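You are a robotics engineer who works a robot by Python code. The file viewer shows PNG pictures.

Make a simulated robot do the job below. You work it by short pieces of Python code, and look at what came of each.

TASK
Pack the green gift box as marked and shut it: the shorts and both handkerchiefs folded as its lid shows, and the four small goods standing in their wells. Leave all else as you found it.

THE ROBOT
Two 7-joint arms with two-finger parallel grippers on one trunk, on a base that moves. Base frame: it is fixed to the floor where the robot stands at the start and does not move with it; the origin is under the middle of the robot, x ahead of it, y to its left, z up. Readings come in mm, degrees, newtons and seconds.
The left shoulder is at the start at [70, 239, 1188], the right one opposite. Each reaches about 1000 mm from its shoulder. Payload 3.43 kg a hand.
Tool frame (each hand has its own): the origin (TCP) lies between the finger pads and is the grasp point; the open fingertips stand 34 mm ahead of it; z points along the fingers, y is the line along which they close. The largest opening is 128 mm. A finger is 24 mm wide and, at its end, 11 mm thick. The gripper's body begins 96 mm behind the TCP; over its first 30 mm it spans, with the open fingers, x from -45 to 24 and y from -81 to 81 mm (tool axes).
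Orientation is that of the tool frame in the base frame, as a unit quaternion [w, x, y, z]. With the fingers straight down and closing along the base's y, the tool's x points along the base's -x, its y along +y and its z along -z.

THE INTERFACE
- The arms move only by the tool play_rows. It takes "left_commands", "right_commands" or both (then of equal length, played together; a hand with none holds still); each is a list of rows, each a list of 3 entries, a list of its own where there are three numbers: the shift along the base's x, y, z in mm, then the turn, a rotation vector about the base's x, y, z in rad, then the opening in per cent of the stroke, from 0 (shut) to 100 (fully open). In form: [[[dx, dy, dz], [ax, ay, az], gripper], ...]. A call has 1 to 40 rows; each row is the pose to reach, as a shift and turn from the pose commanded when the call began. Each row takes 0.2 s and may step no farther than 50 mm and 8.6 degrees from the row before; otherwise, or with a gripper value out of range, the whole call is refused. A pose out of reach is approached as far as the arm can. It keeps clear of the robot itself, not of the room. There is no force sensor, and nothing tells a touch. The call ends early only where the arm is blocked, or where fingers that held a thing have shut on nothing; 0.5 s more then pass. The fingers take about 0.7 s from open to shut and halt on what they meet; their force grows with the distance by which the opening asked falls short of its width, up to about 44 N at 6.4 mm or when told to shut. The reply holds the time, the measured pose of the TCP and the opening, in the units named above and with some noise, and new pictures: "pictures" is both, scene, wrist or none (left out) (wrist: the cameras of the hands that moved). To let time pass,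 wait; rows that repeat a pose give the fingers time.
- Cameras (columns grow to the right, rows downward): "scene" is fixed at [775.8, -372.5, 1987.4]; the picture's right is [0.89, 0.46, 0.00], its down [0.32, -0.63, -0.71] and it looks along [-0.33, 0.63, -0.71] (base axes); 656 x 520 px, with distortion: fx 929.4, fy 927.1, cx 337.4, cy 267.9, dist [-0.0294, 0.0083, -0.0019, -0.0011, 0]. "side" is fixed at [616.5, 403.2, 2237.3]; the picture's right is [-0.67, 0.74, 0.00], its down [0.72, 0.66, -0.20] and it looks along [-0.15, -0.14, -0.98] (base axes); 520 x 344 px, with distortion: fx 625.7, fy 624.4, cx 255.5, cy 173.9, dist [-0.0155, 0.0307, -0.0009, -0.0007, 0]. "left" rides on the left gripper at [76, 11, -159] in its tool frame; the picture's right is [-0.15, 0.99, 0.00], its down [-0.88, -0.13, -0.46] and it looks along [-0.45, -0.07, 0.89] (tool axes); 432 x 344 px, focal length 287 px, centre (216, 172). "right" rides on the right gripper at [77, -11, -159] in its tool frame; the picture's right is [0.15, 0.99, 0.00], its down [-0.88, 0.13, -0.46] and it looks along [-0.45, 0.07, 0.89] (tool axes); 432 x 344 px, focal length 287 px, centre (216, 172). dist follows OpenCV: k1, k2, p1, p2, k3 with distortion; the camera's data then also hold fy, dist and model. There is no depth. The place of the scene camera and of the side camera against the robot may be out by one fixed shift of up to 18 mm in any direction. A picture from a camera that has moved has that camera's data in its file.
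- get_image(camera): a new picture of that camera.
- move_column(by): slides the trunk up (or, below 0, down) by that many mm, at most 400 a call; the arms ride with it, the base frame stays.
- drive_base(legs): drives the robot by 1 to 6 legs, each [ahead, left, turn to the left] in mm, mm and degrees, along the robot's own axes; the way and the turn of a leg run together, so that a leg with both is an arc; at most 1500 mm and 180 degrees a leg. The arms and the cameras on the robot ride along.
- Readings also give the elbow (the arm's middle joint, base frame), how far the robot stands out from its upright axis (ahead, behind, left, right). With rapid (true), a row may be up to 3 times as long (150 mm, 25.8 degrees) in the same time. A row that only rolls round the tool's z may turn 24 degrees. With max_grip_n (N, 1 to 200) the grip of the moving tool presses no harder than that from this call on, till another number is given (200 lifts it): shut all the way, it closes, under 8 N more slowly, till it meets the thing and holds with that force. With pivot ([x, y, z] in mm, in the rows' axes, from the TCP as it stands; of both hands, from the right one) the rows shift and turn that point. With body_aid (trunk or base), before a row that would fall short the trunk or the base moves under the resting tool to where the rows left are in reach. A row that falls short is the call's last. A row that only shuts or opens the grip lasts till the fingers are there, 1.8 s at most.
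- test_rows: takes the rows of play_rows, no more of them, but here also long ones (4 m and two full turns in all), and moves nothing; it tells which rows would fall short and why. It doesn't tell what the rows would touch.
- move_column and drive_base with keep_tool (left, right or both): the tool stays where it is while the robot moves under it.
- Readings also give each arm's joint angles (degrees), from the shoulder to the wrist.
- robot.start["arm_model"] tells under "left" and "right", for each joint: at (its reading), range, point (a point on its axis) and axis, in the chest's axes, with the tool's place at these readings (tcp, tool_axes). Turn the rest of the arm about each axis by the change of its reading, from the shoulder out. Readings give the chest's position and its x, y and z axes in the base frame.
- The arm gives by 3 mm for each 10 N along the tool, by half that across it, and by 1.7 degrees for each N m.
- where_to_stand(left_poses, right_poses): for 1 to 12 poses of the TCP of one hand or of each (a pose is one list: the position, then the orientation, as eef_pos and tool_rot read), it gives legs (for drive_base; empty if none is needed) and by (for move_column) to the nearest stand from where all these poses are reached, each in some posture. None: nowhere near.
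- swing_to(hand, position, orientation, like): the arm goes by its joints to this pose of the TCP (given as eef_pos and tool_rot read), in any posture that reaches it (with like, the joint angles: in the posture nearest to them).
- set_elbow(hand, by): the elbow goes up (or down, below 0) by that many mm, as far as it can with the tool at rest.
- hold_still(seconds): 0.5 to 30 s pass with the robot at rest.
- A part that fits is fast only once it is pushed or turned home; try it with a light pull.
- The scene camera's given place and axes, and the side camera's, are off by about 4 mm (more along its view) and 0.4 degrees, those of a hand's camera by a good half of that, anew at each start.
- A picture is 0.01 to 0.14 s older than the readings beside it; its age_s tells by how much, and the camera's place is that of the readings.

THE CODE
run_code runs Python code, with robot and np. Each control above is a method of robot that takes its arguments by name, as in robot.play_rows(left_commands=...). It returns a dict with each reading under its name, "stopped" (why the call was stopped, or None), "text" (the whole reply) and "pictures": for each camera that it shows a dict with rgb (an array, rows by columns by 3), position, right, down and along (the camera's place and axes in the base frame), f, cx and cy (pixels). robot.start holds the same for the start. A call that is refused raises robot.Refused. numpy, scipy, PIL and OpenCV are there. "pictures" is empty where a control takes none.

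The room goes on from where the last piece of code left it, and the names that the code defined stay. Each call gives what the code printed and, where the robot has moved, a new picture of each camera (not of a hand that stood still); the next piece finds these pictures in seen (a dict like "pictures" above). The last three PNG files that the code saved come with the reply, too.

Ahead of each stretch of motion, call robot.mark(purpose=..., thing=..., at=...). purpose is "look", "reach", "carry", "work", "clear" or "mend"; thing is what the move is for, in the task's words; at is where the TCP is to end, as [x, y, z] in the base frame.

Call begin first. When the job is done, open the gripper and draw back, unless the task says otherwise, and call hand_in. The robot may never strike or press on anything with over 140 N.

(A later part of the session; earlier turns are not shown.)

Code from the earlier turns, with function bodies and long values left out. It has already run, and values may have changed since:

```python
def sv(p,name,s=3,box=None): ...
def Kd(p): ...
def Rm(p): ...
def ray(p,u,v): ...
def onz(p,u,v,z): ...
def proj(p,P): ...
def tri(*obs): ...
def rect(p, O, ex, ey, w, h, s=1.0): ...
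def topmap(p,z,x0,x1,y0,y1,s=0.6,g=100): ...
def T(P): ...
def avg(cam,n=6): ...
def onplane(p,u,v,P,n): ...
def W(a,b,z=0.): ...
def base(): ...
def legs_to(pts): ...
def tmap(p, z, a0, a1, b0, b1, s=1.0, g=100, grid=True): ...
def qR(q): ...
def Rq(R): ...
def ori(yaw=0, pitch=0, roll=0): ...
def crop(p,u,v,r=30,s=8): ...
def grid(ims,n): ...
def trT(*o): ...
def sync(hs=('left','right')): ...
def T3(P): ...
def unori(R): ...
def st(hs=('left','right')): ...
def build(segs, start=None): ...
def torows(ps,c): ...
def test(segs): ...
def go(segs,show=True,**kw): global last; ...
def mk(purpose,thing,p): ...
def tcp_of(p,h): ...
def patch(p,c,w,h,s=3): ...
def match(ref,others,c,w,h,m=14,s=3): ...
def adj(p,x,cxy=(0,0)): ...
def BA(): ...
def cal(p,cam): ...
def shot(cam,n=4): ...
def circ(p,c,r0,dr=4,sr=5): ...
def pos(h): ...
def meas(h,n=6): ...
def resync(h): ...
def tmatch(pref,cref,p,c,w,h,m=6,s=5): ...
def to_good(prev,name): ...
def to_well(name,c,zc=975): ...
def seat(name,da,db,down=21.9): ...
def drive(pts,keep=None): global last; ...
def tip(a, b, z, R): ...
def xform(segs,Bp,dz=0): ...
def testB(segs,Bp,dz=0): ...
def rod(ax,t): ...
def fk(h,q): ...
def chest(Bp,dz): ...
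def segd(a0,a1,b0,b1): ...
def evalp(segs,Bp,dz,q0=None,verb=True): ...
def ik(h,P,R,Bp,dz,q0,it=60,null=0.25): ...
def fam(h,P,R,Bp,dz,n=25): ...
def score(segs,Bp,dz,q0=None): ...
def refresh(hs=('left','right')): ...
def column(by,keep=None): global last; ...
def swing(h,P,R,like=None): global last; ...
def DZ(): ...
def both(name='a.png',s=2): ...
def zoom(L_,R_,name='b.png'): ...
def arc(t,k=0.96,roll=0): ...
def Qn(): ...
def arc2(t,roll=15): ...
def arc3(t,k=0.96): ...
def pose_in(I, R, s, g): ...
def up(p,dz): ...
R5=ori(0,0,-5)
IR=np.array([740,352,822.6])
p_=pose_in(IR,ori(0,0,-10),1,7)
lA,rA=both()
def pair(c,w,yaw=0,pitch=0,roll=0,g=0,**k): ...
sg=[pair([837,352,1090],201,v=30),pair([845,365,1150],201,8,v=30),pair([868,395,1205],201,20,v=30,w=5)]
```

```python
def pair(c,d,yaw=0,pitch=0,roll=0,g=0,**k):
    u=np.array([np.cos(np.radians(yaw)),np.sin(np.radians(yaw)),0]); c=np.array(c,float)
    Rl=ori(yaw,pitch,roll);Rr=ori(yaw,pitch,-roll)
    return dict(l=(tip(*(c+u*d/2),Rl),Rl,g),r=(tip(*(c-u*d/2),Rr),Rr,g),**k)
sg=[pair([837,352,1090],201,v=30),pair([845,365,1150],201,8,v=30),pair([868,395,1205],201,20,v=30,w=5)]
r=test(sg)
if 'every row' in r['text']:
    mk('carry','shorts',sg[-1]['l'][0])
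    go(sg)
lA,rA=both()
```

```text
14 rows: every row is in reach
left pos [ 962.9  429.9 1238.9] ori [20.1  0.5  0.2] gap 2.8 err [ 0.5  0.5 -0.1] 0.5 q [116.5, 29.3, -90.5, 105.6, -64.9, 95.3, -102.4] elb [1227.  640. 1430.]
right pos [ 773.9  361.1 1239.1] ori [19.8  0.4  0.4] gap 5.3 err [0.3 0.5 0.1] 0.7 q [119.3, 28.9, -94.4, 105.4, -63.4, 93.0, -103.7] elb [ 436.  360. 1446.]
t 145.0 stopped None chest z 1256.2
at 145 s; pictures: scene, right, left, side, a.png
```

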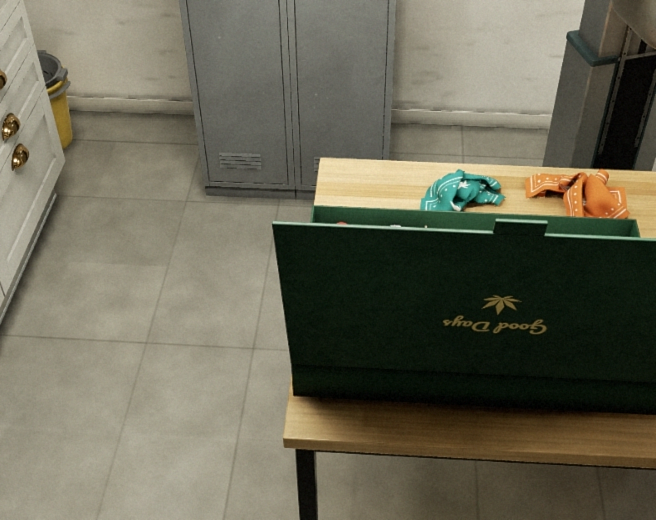

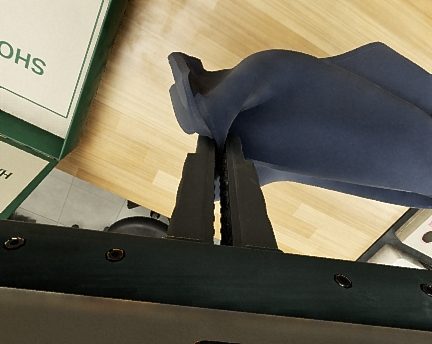

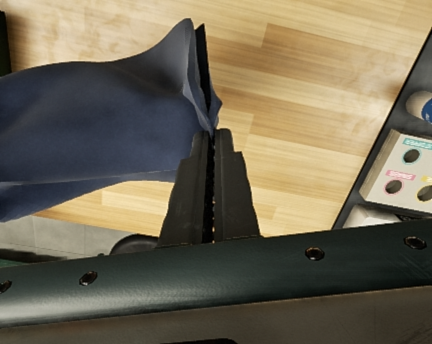

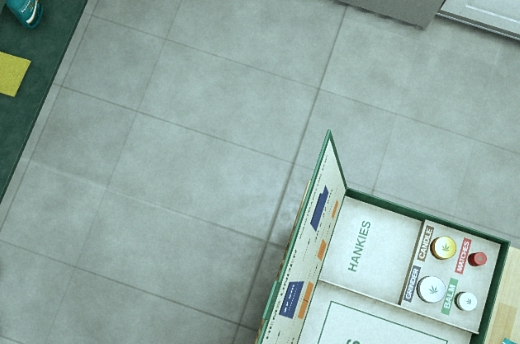

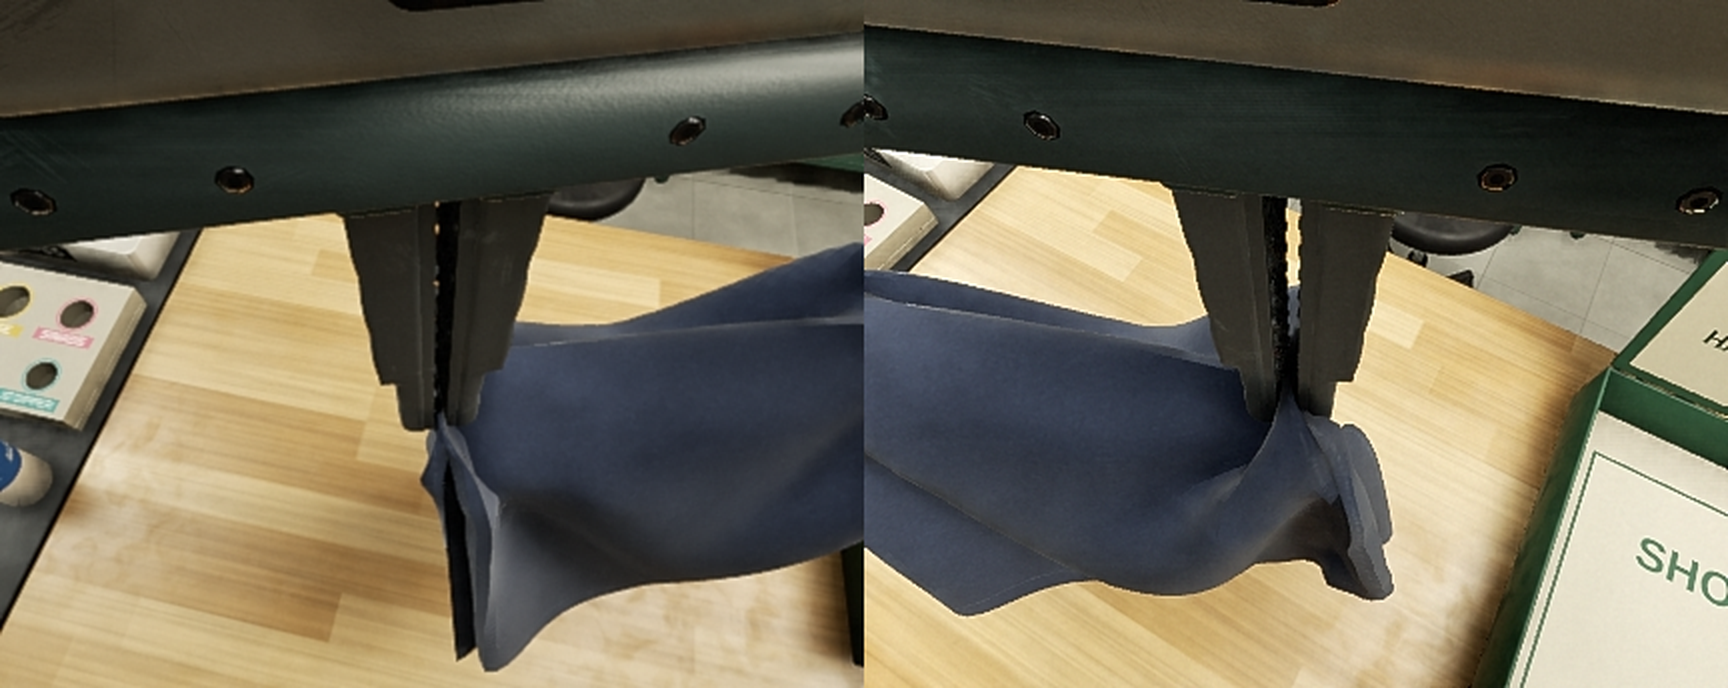

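```python
mk('carry','shorts',[517,360,1239])
drive([(417,885,-90)])
st()
lA,rA=both()
scA=shot('scene',1); sv(scA,'b.png',4,(420,0,656,260))
```

```text
base [414.  880.1 -89.9] None
left pos [ 516.5  356.  1238. ] ori [ 0.5  0.  -0.2] gap 2.8 err [ 0.3  0.5 -0.2] 0.1 q [116.5, 29.0, -90.6, 105.3, -64.7, 95.7, -102.4] elb [ 834.  466. 1430.]
right pos [ 315.5  354.5 1238.3] ori [0.4 0.4 0.4] gap 5.3 err [ 0.6 -0.4 -0. ] 0.1 q [119.3, 28.9, -94.4, 105.5, -63.4, 93.0, -103.8] elb [  -3.  469. 1446.]
t 148.2 stopped None chest z 1256.2
at 150 s; pictures: scene, right, left, side, a.png, b.png
```

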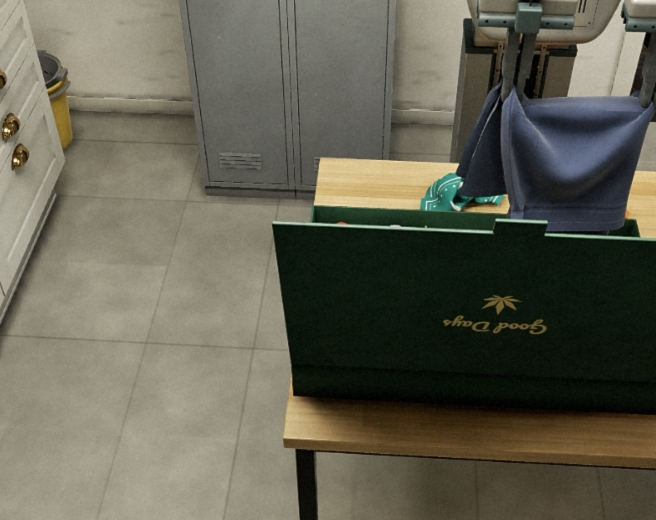

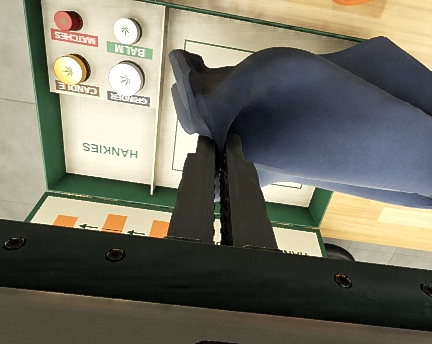

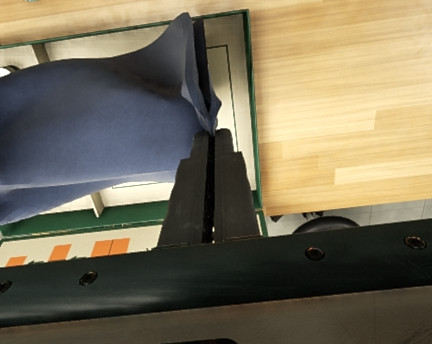

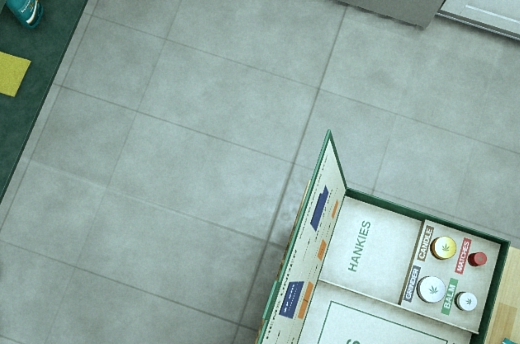

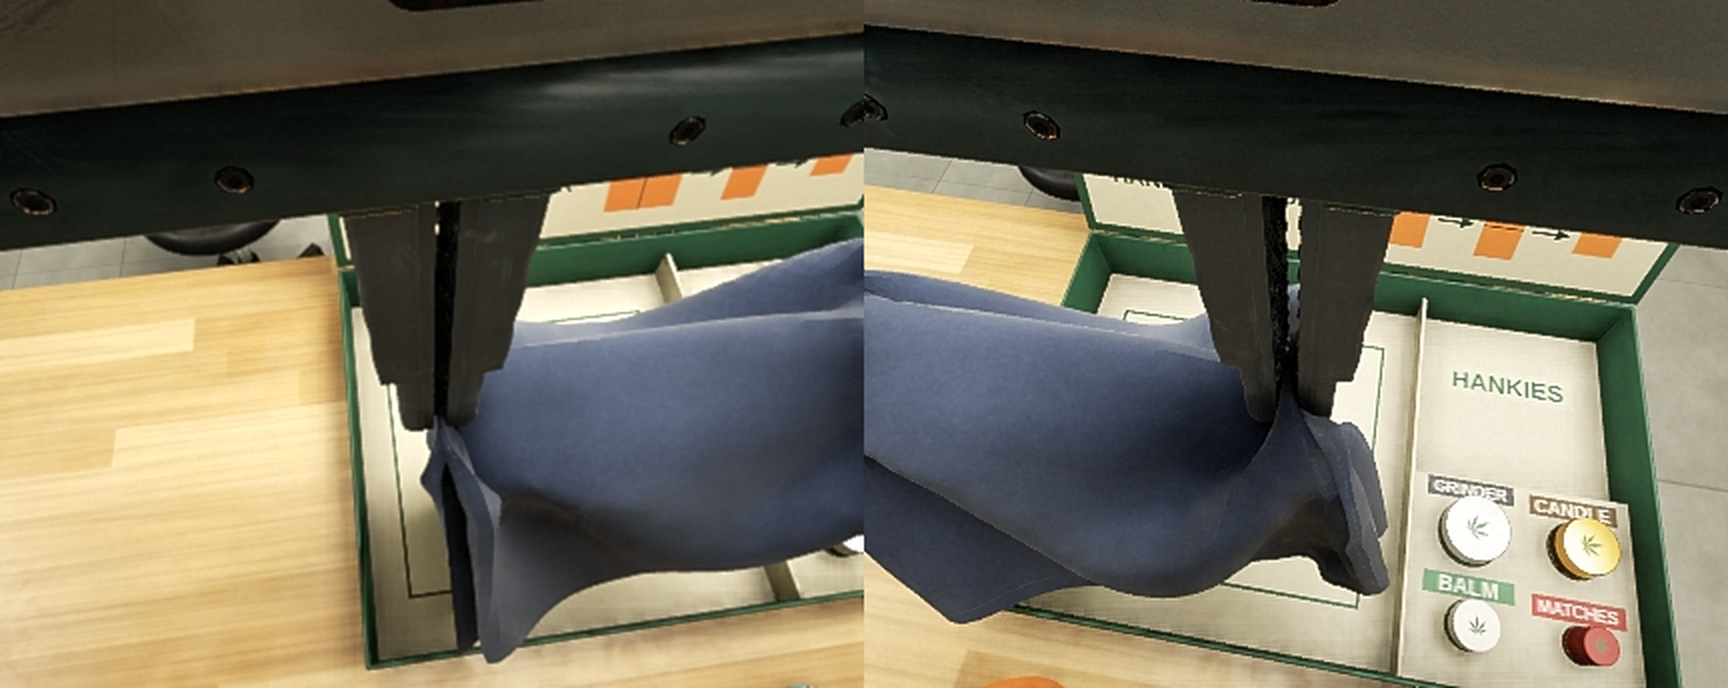

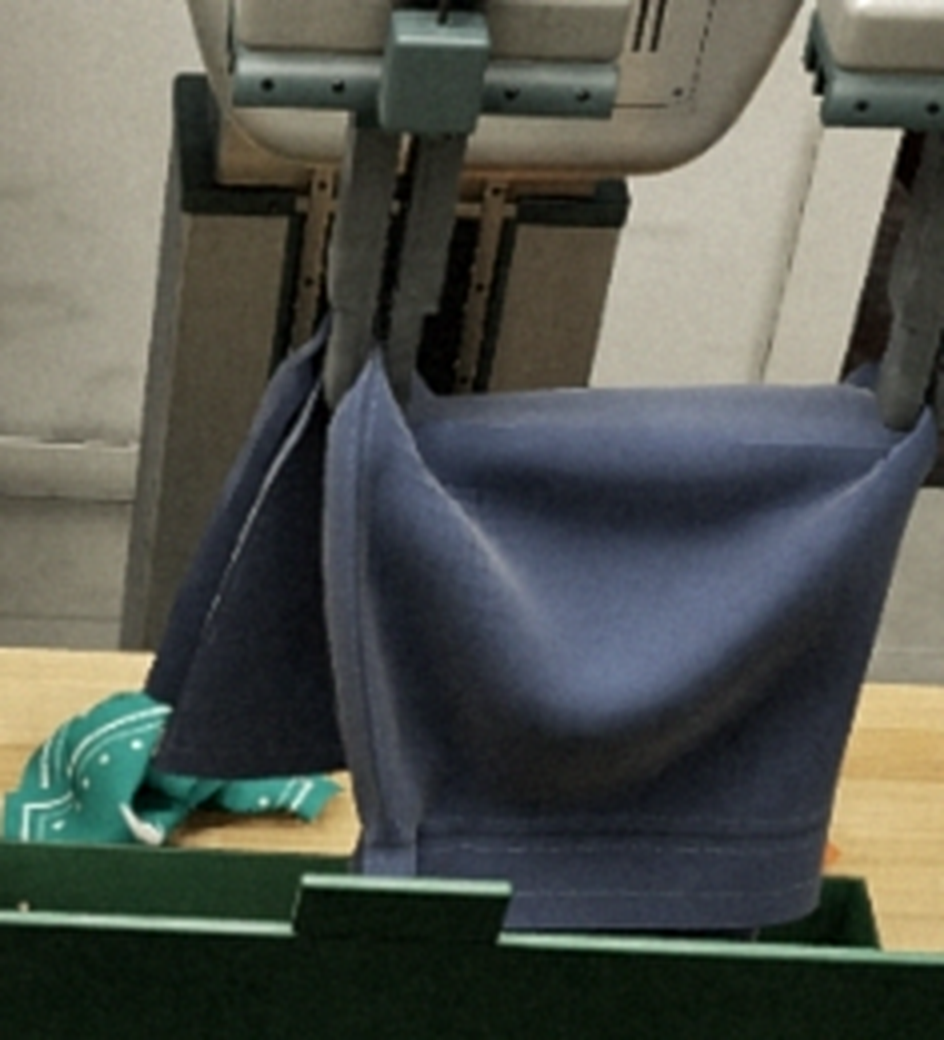

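```python
sg=[pair([417,250,1165],203,0,45,35,v=25,w=6)]
r=test(sg)
if 'every row' in r['text']:
    mk('carry','shorts',sg[-1]['l'][0])
    go(sg)
lA,rA=both()
scA=shot('scene',1); sv(scA,'b.png',4,(420,20,656,280))
```

```text
10 rows: every row is in reach
left pos [ 537.3  270.3 1184.4] ori [ 0.2 45.  35. ] gap 2.8 err [-0.7  0.6 -0.3] 0.2 q [95.4, 54.2, -84.9, 127.0, -112.9, 48.9, -111.2] elb [ 983.  542. 1286.]
right pos [ 295.9  269.9 1184.9] ori [  0.1  45.  -34.6] gap 5.1 err [-0.1  0.3  0.2] 0.3 q [99.3, 54.1, -89.7, 127.5, -114.3, 47.4, -108.2] elb [-153.  536. 1302.]
t 154.6 stopped None chest z 1256.7
at 156 s; pictures: scene, right, left, side, a.png, b.png
```

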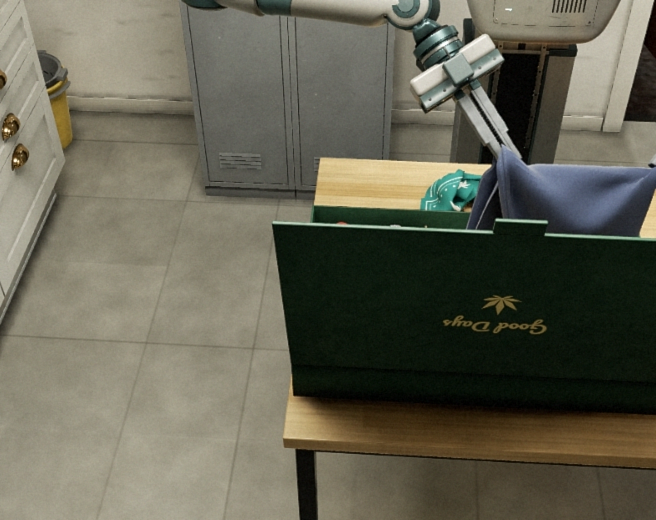

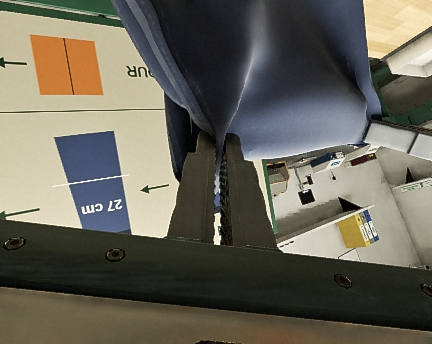

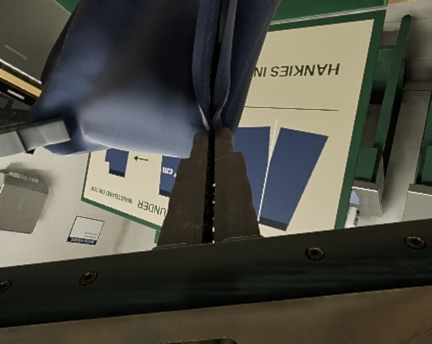

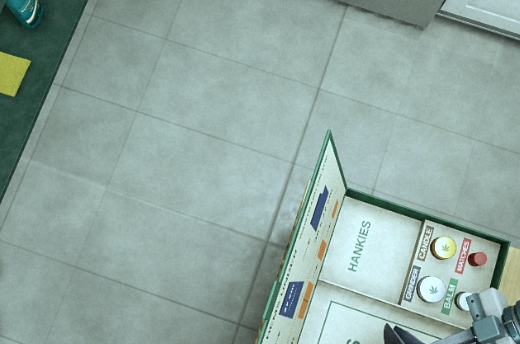

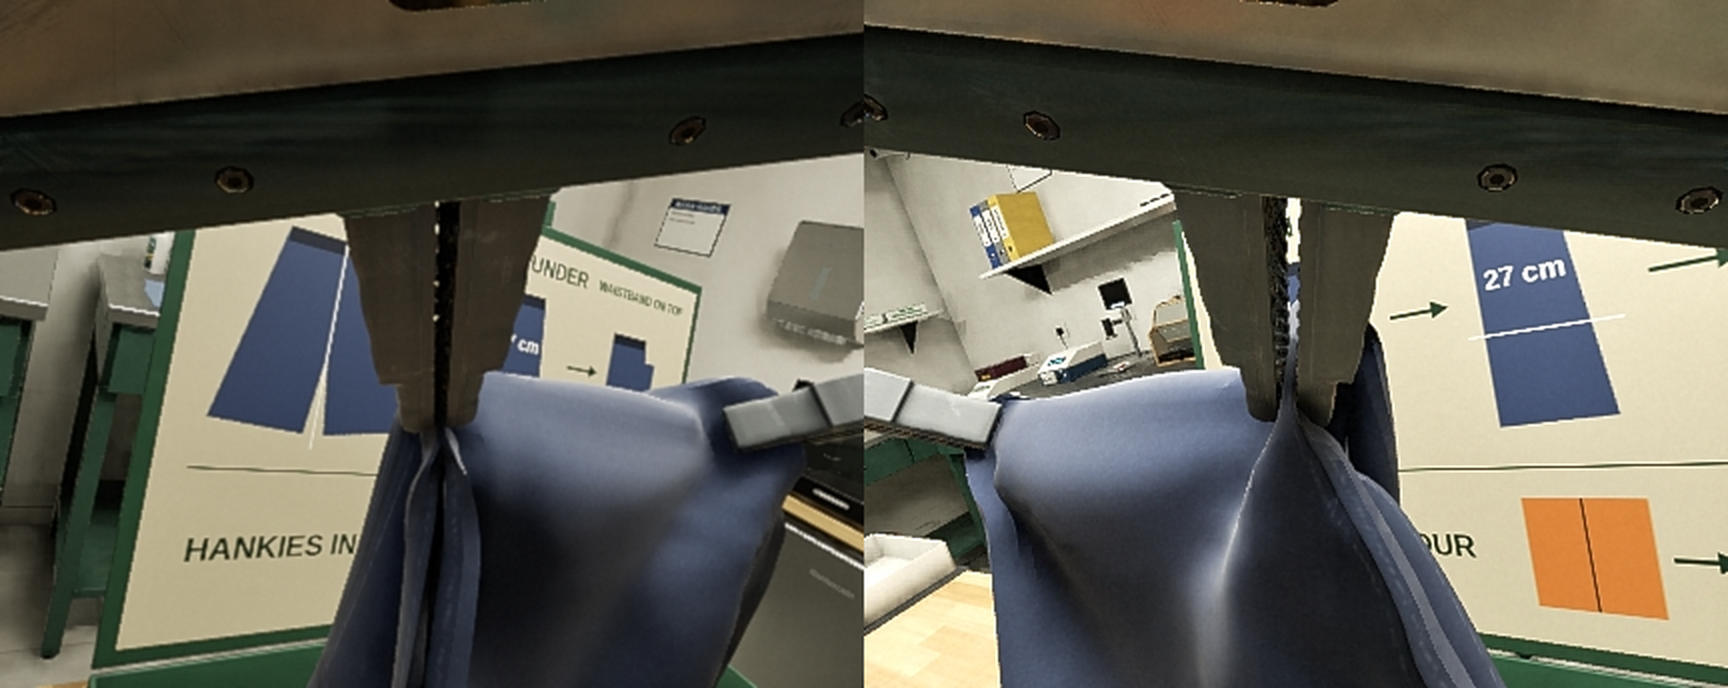

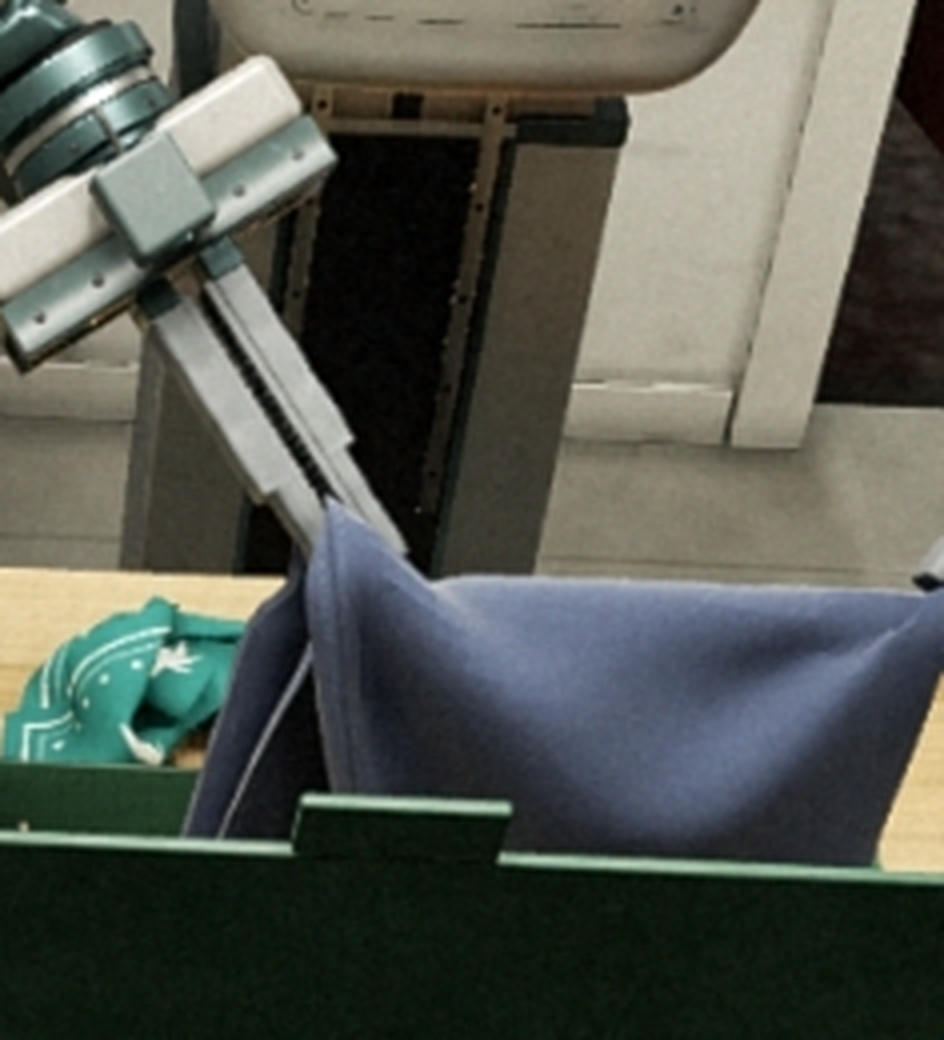

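```python
sdA=shot('side',1); sv(sdA,'a.png',6,(330,240,520,344))
for pt,ro in [(45,60),(30,65),(20,75)]:
    print(pt,ro,end=' ');test([pair([417,170,1120],205,0,pt,ro)])
    evalp([pair([417,170,1120],205,0,pt,ro)],base(),DZ(),Qn())
```

```text
45 60 4 rows: every row is in reach
    l e0 m1(j7) elb[912, 523, 1065] r e0 m1(j7) elb[-82, 522, 1067] d264
30 65 5 rows: every row is in reach
    l e0 m6(j7) elb[890, 502, 1068] r e0 m6(j7) elb[-59, 502, 1069] d267
20 75 6 rows: every row is in reach
    l e0 m6(j7) elb[847, 491, 1040] r e0 m6(j7) elb[-15, 491, 1040] d271
at 158 s; pictures: scene, side, a.png
```

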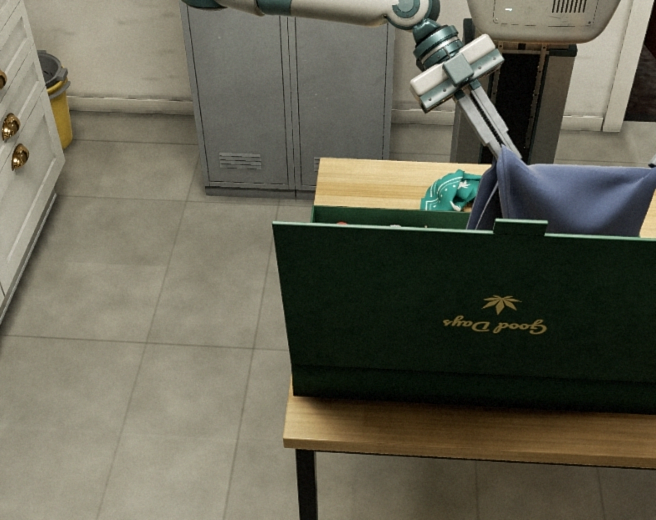

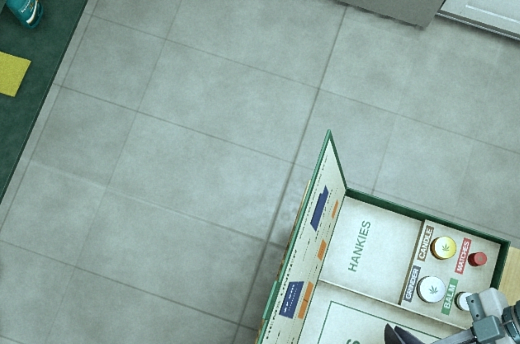

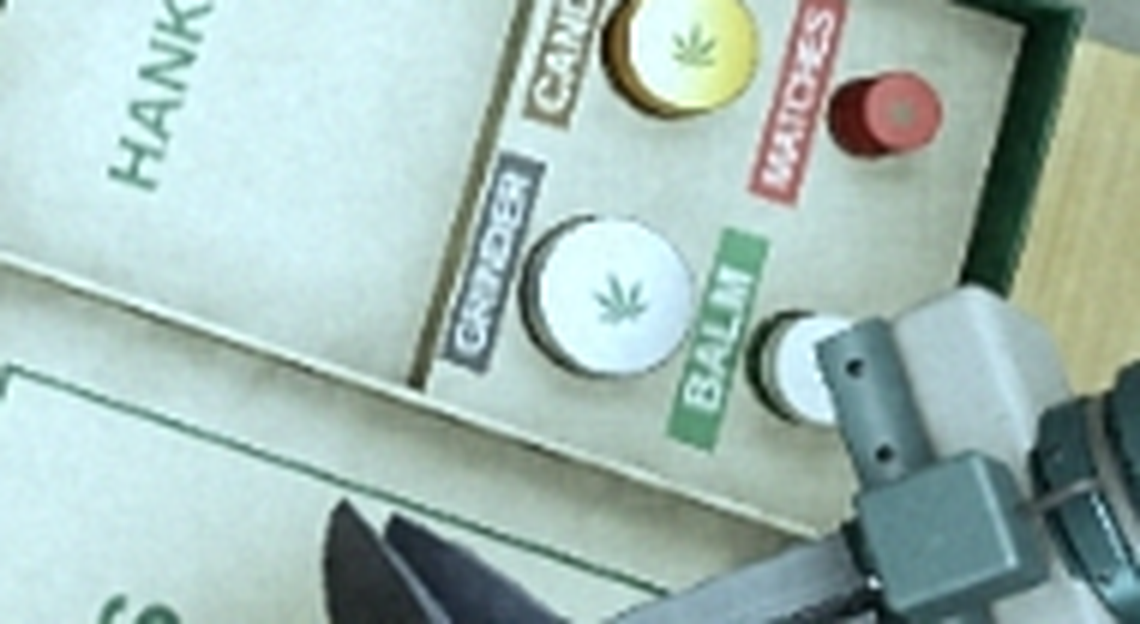

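```python
sg=[pair([417,170,1125],204,0,45,42,v=28),pair([417,118,1088],204,0,45,42,v=20),pair([417,135,1062],204,0,45,42,v=16),pair([417,160,1035],204,0,45,42,v=16),pair([417,205,1010],204,0,45,40,v=18),pair([417,265,953],204,0,42,34,v=20)]
r=test(sg+[pair([417,385,840],203,0,28,15)])
if 'every row' in r['text']:
    mk('work','shorts',pair([417,385,840],203,0,28,15)['l'][0])
    go(sg)
lA,rA=both()
sdA=shot('side',1); sv(sdA,'b.png',6,(300,240,520,344))
```

```text
25 rows: every row is in reach
left pos [537.3 284.5 973.7] ori [ 0.3 42.2 34.2] gap 2.8 err [-0.7  0.7 -0.2] 0.3 q [66.7, 53.3, -84.6, 125.2, -140.5, 42.2, -107.2] elb [ 978.  557. 1148.]
right pos [296.4 284.2 973.5] ori [ -0.   41.9 -34.1] gap 5.1 err [ 0.5  0.4 -0.4] 0.1 q [68.8, 53.0, -87.3, 125.7, -142.2, 42.5, -104.0] elb [-148.  544. 1156.]
t 163.0 stopped None chest z 1256.6
at 163 s; pictures: scene, right, left, side, a.png, b.png
```

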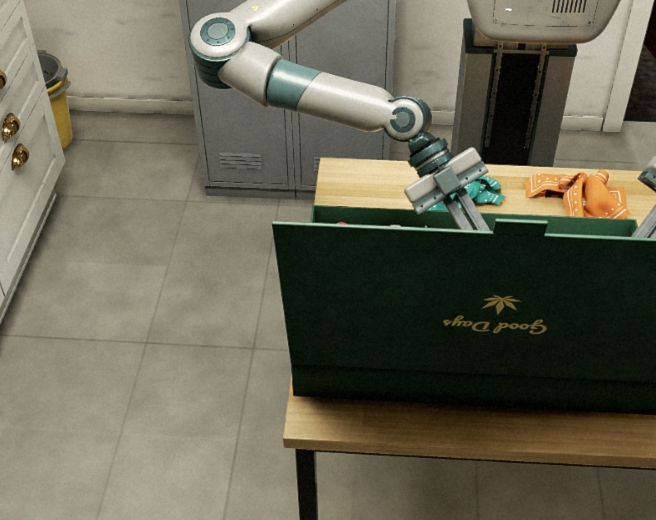

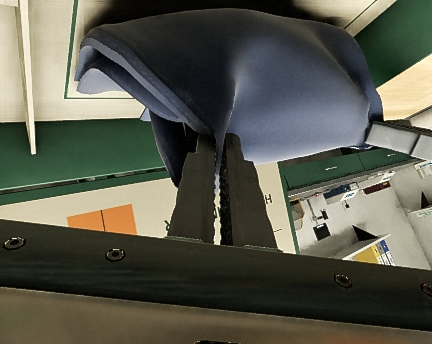

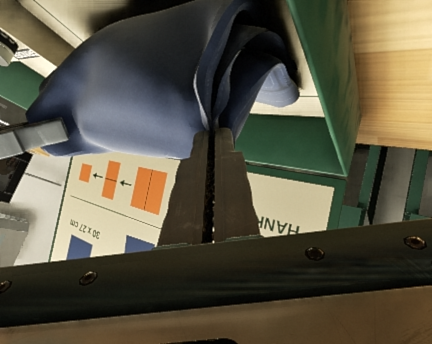

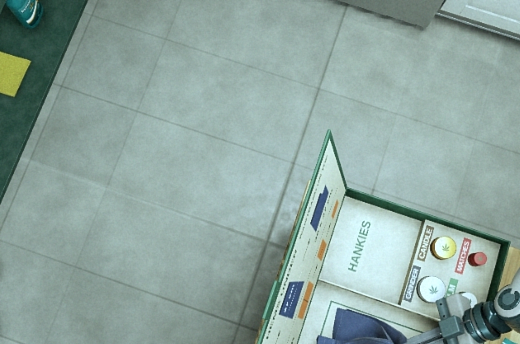

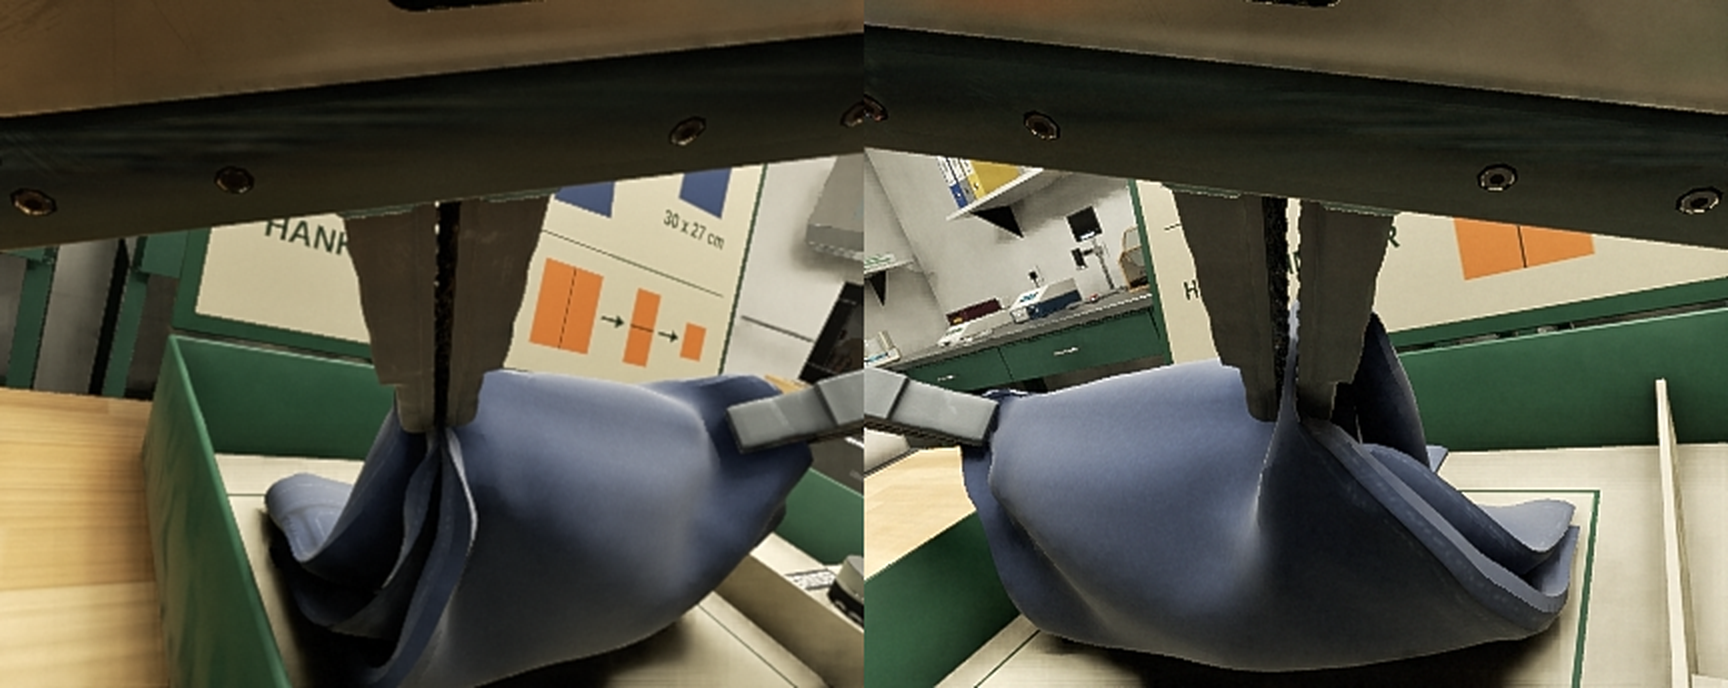

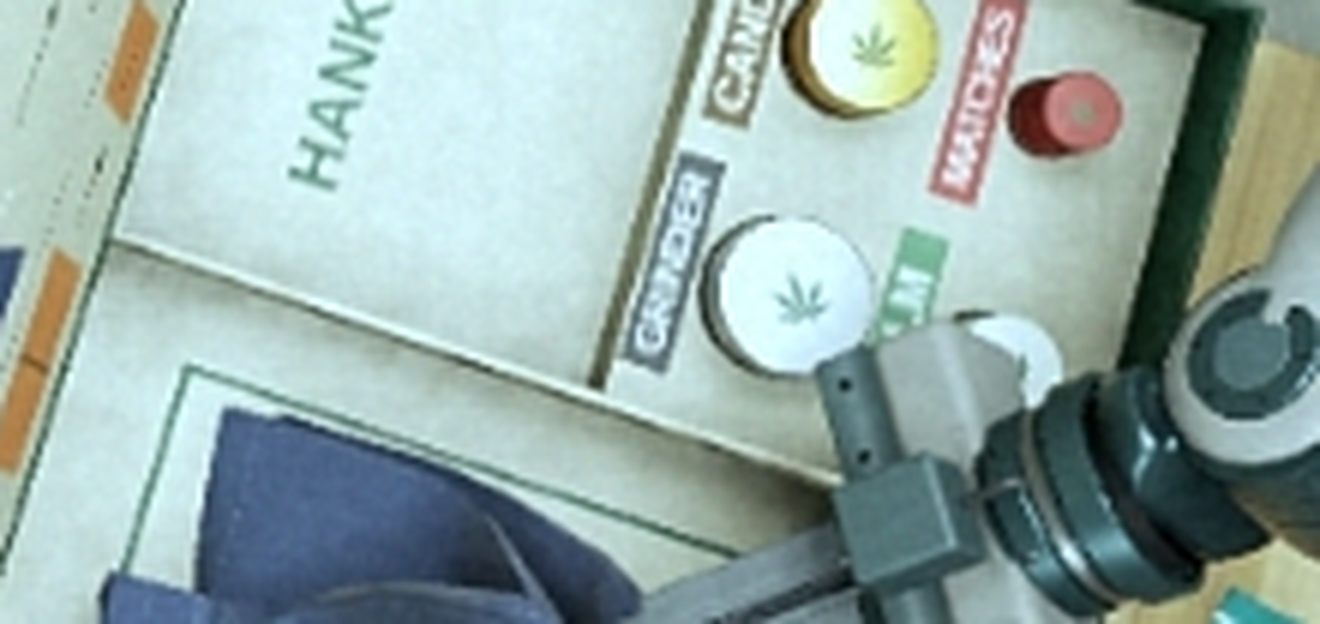

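```python
sg=[pair([416,330,890],203,0,35,24,v=20),pair([415,383,848],203,0,28,16,v=16)]
go(sg)
lA,rA=both()
sdA=shot('side',1); sv(tmap(sdA,830,150,450,60,460,3,20),'b.png',1)
```

```text
left pos [524.8 399.4 877.3] ori [ 0.2 28.1 16. ] gap 2.8 err [-1.1  1.1  0.4] 0.3 q [59.4, 43.8, -89.7, 135.9, -148.8, 76.0, -89.2] elb [ 926.  530. 1088.]
right pos [304.4 398.7 877.6] ori [  0.1  28.1 -15.8] gap 5.1 err [0.3 0.3 0.7] 0.2 q [61.5, 43.8, -92.2, 136.1, -149.1, 75.4, -87.1] elb [ -98.  519. 1097.]
t 165.4 stopped None chest z 1256.3
at 165 s; pictures: scene, right, left, side, a.png, b.png
```

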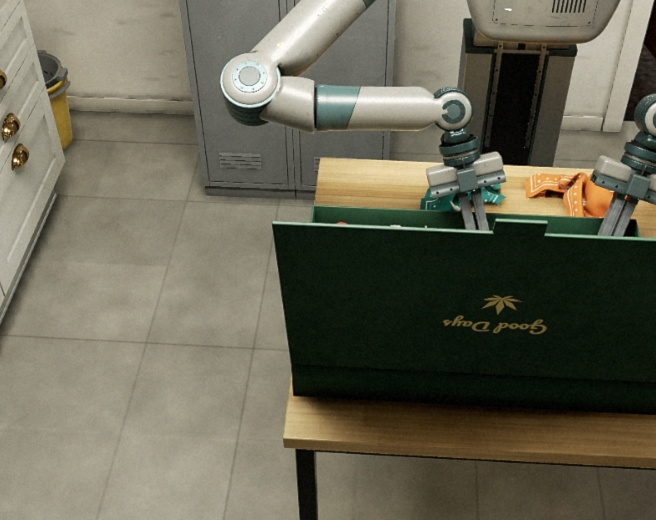

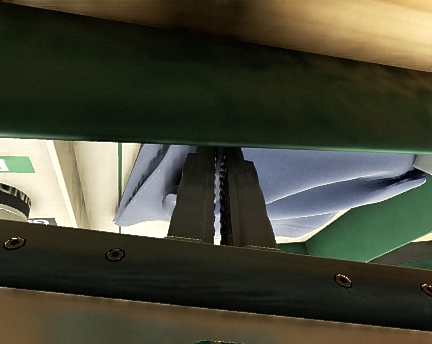

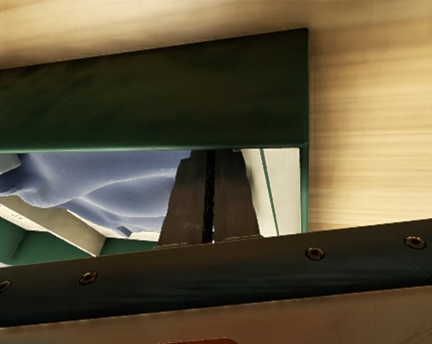

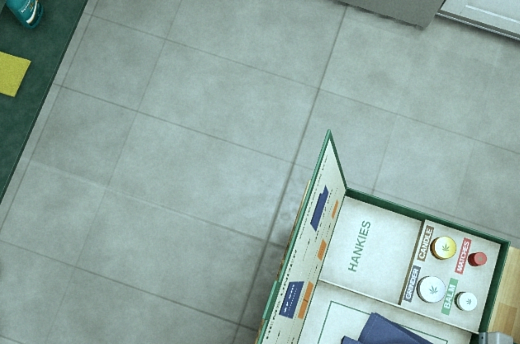

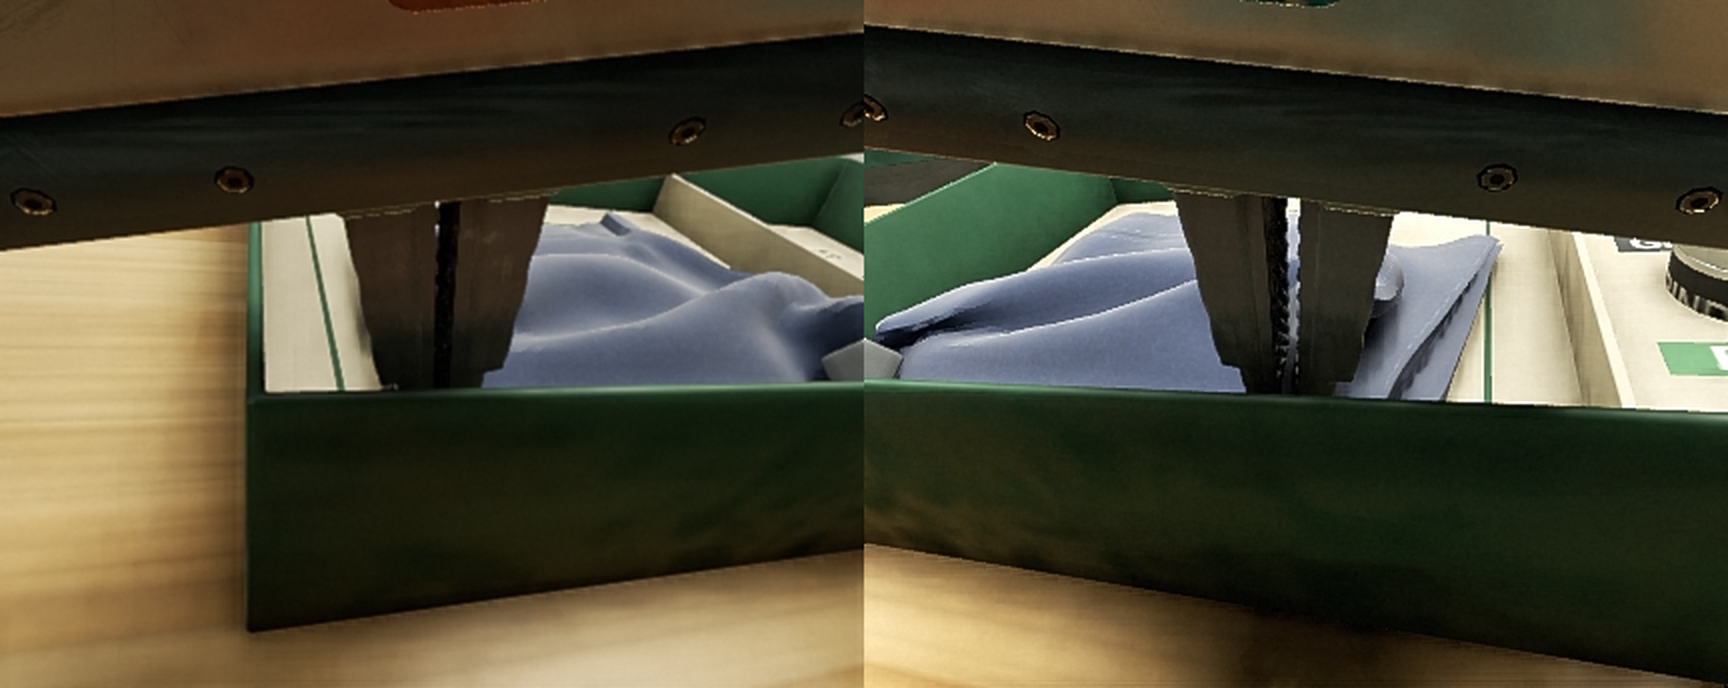

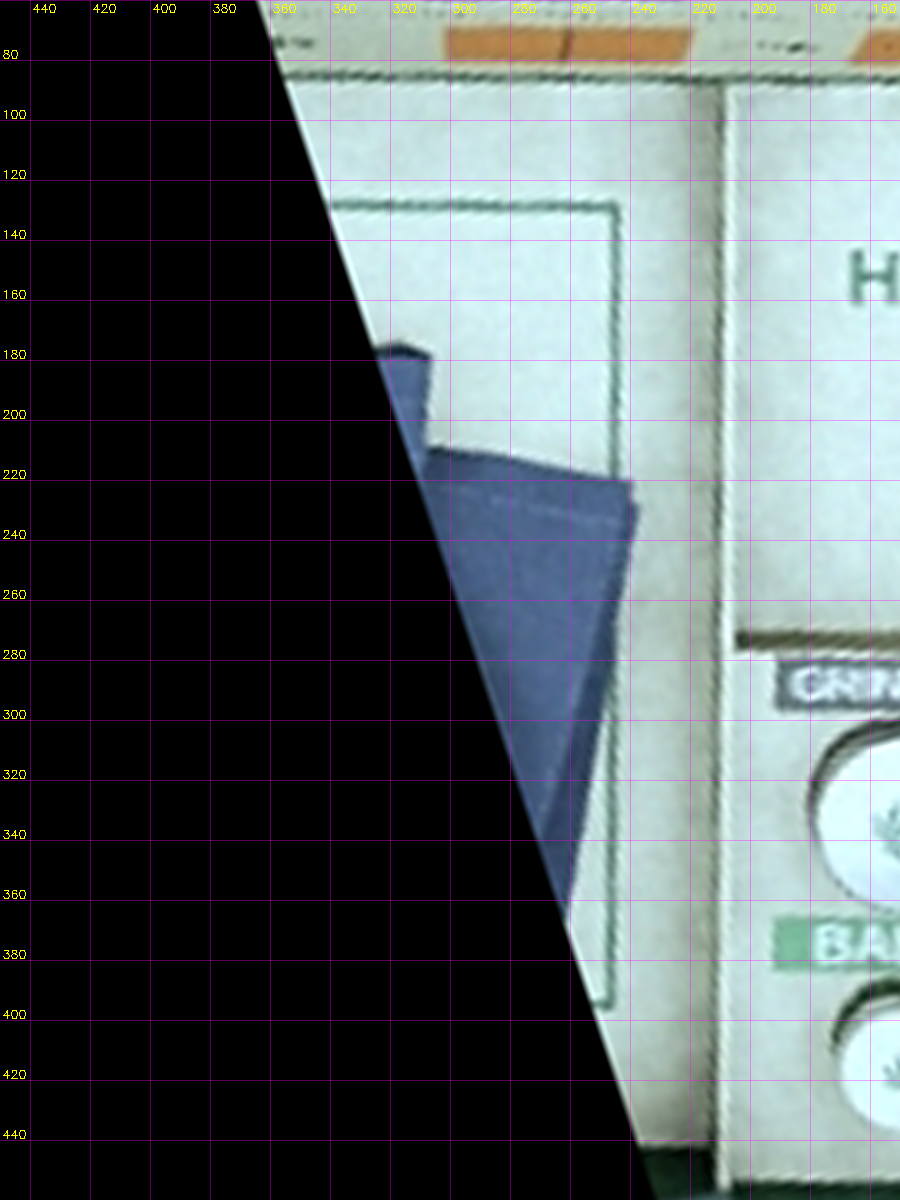

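```python
mk('clear','shorts',[520,340,1040])
go([pair([415,381,843],204,0,20,14),pair([415,381,845],228,0,14,12,g=26,n=2),pair([415,372,900],250,0,6,6,g=36),pair([405,350,1030],260,0,0,0,g=128)])
lA,rA=both()
sv(np.hstack([tmap(rA,836,190,600,60,460,2,20),tmap(lA,836,190,600,60,460,2,20)]),'b.png',1)
```

```text
left pos [ 534.7  351.5 1064.2] ori [-0.1 -0.2  0.1] gap 128.1 err [-0.3  1.5  0.2] 0.3 q [87.4, 32.6, -79.1, 114.5, -88.1, 99.4, -98.6] elb [ 858.  438. 1246.]
right pos [ 275.   350.8 1064.1] ori [ 0.3  0.1 -0.3] gap 128.1 err [0.  0.8 0.1] 0.4 q [89.6, 35.9, -81.9, 115.8, -87.2, 96.9, -99.9] elb [ -50.  444. 1259.]
t 167.6 stopped None chest z 1256.5
at 168 s; pictures: scene, right, left, side, a.png, b.png
```

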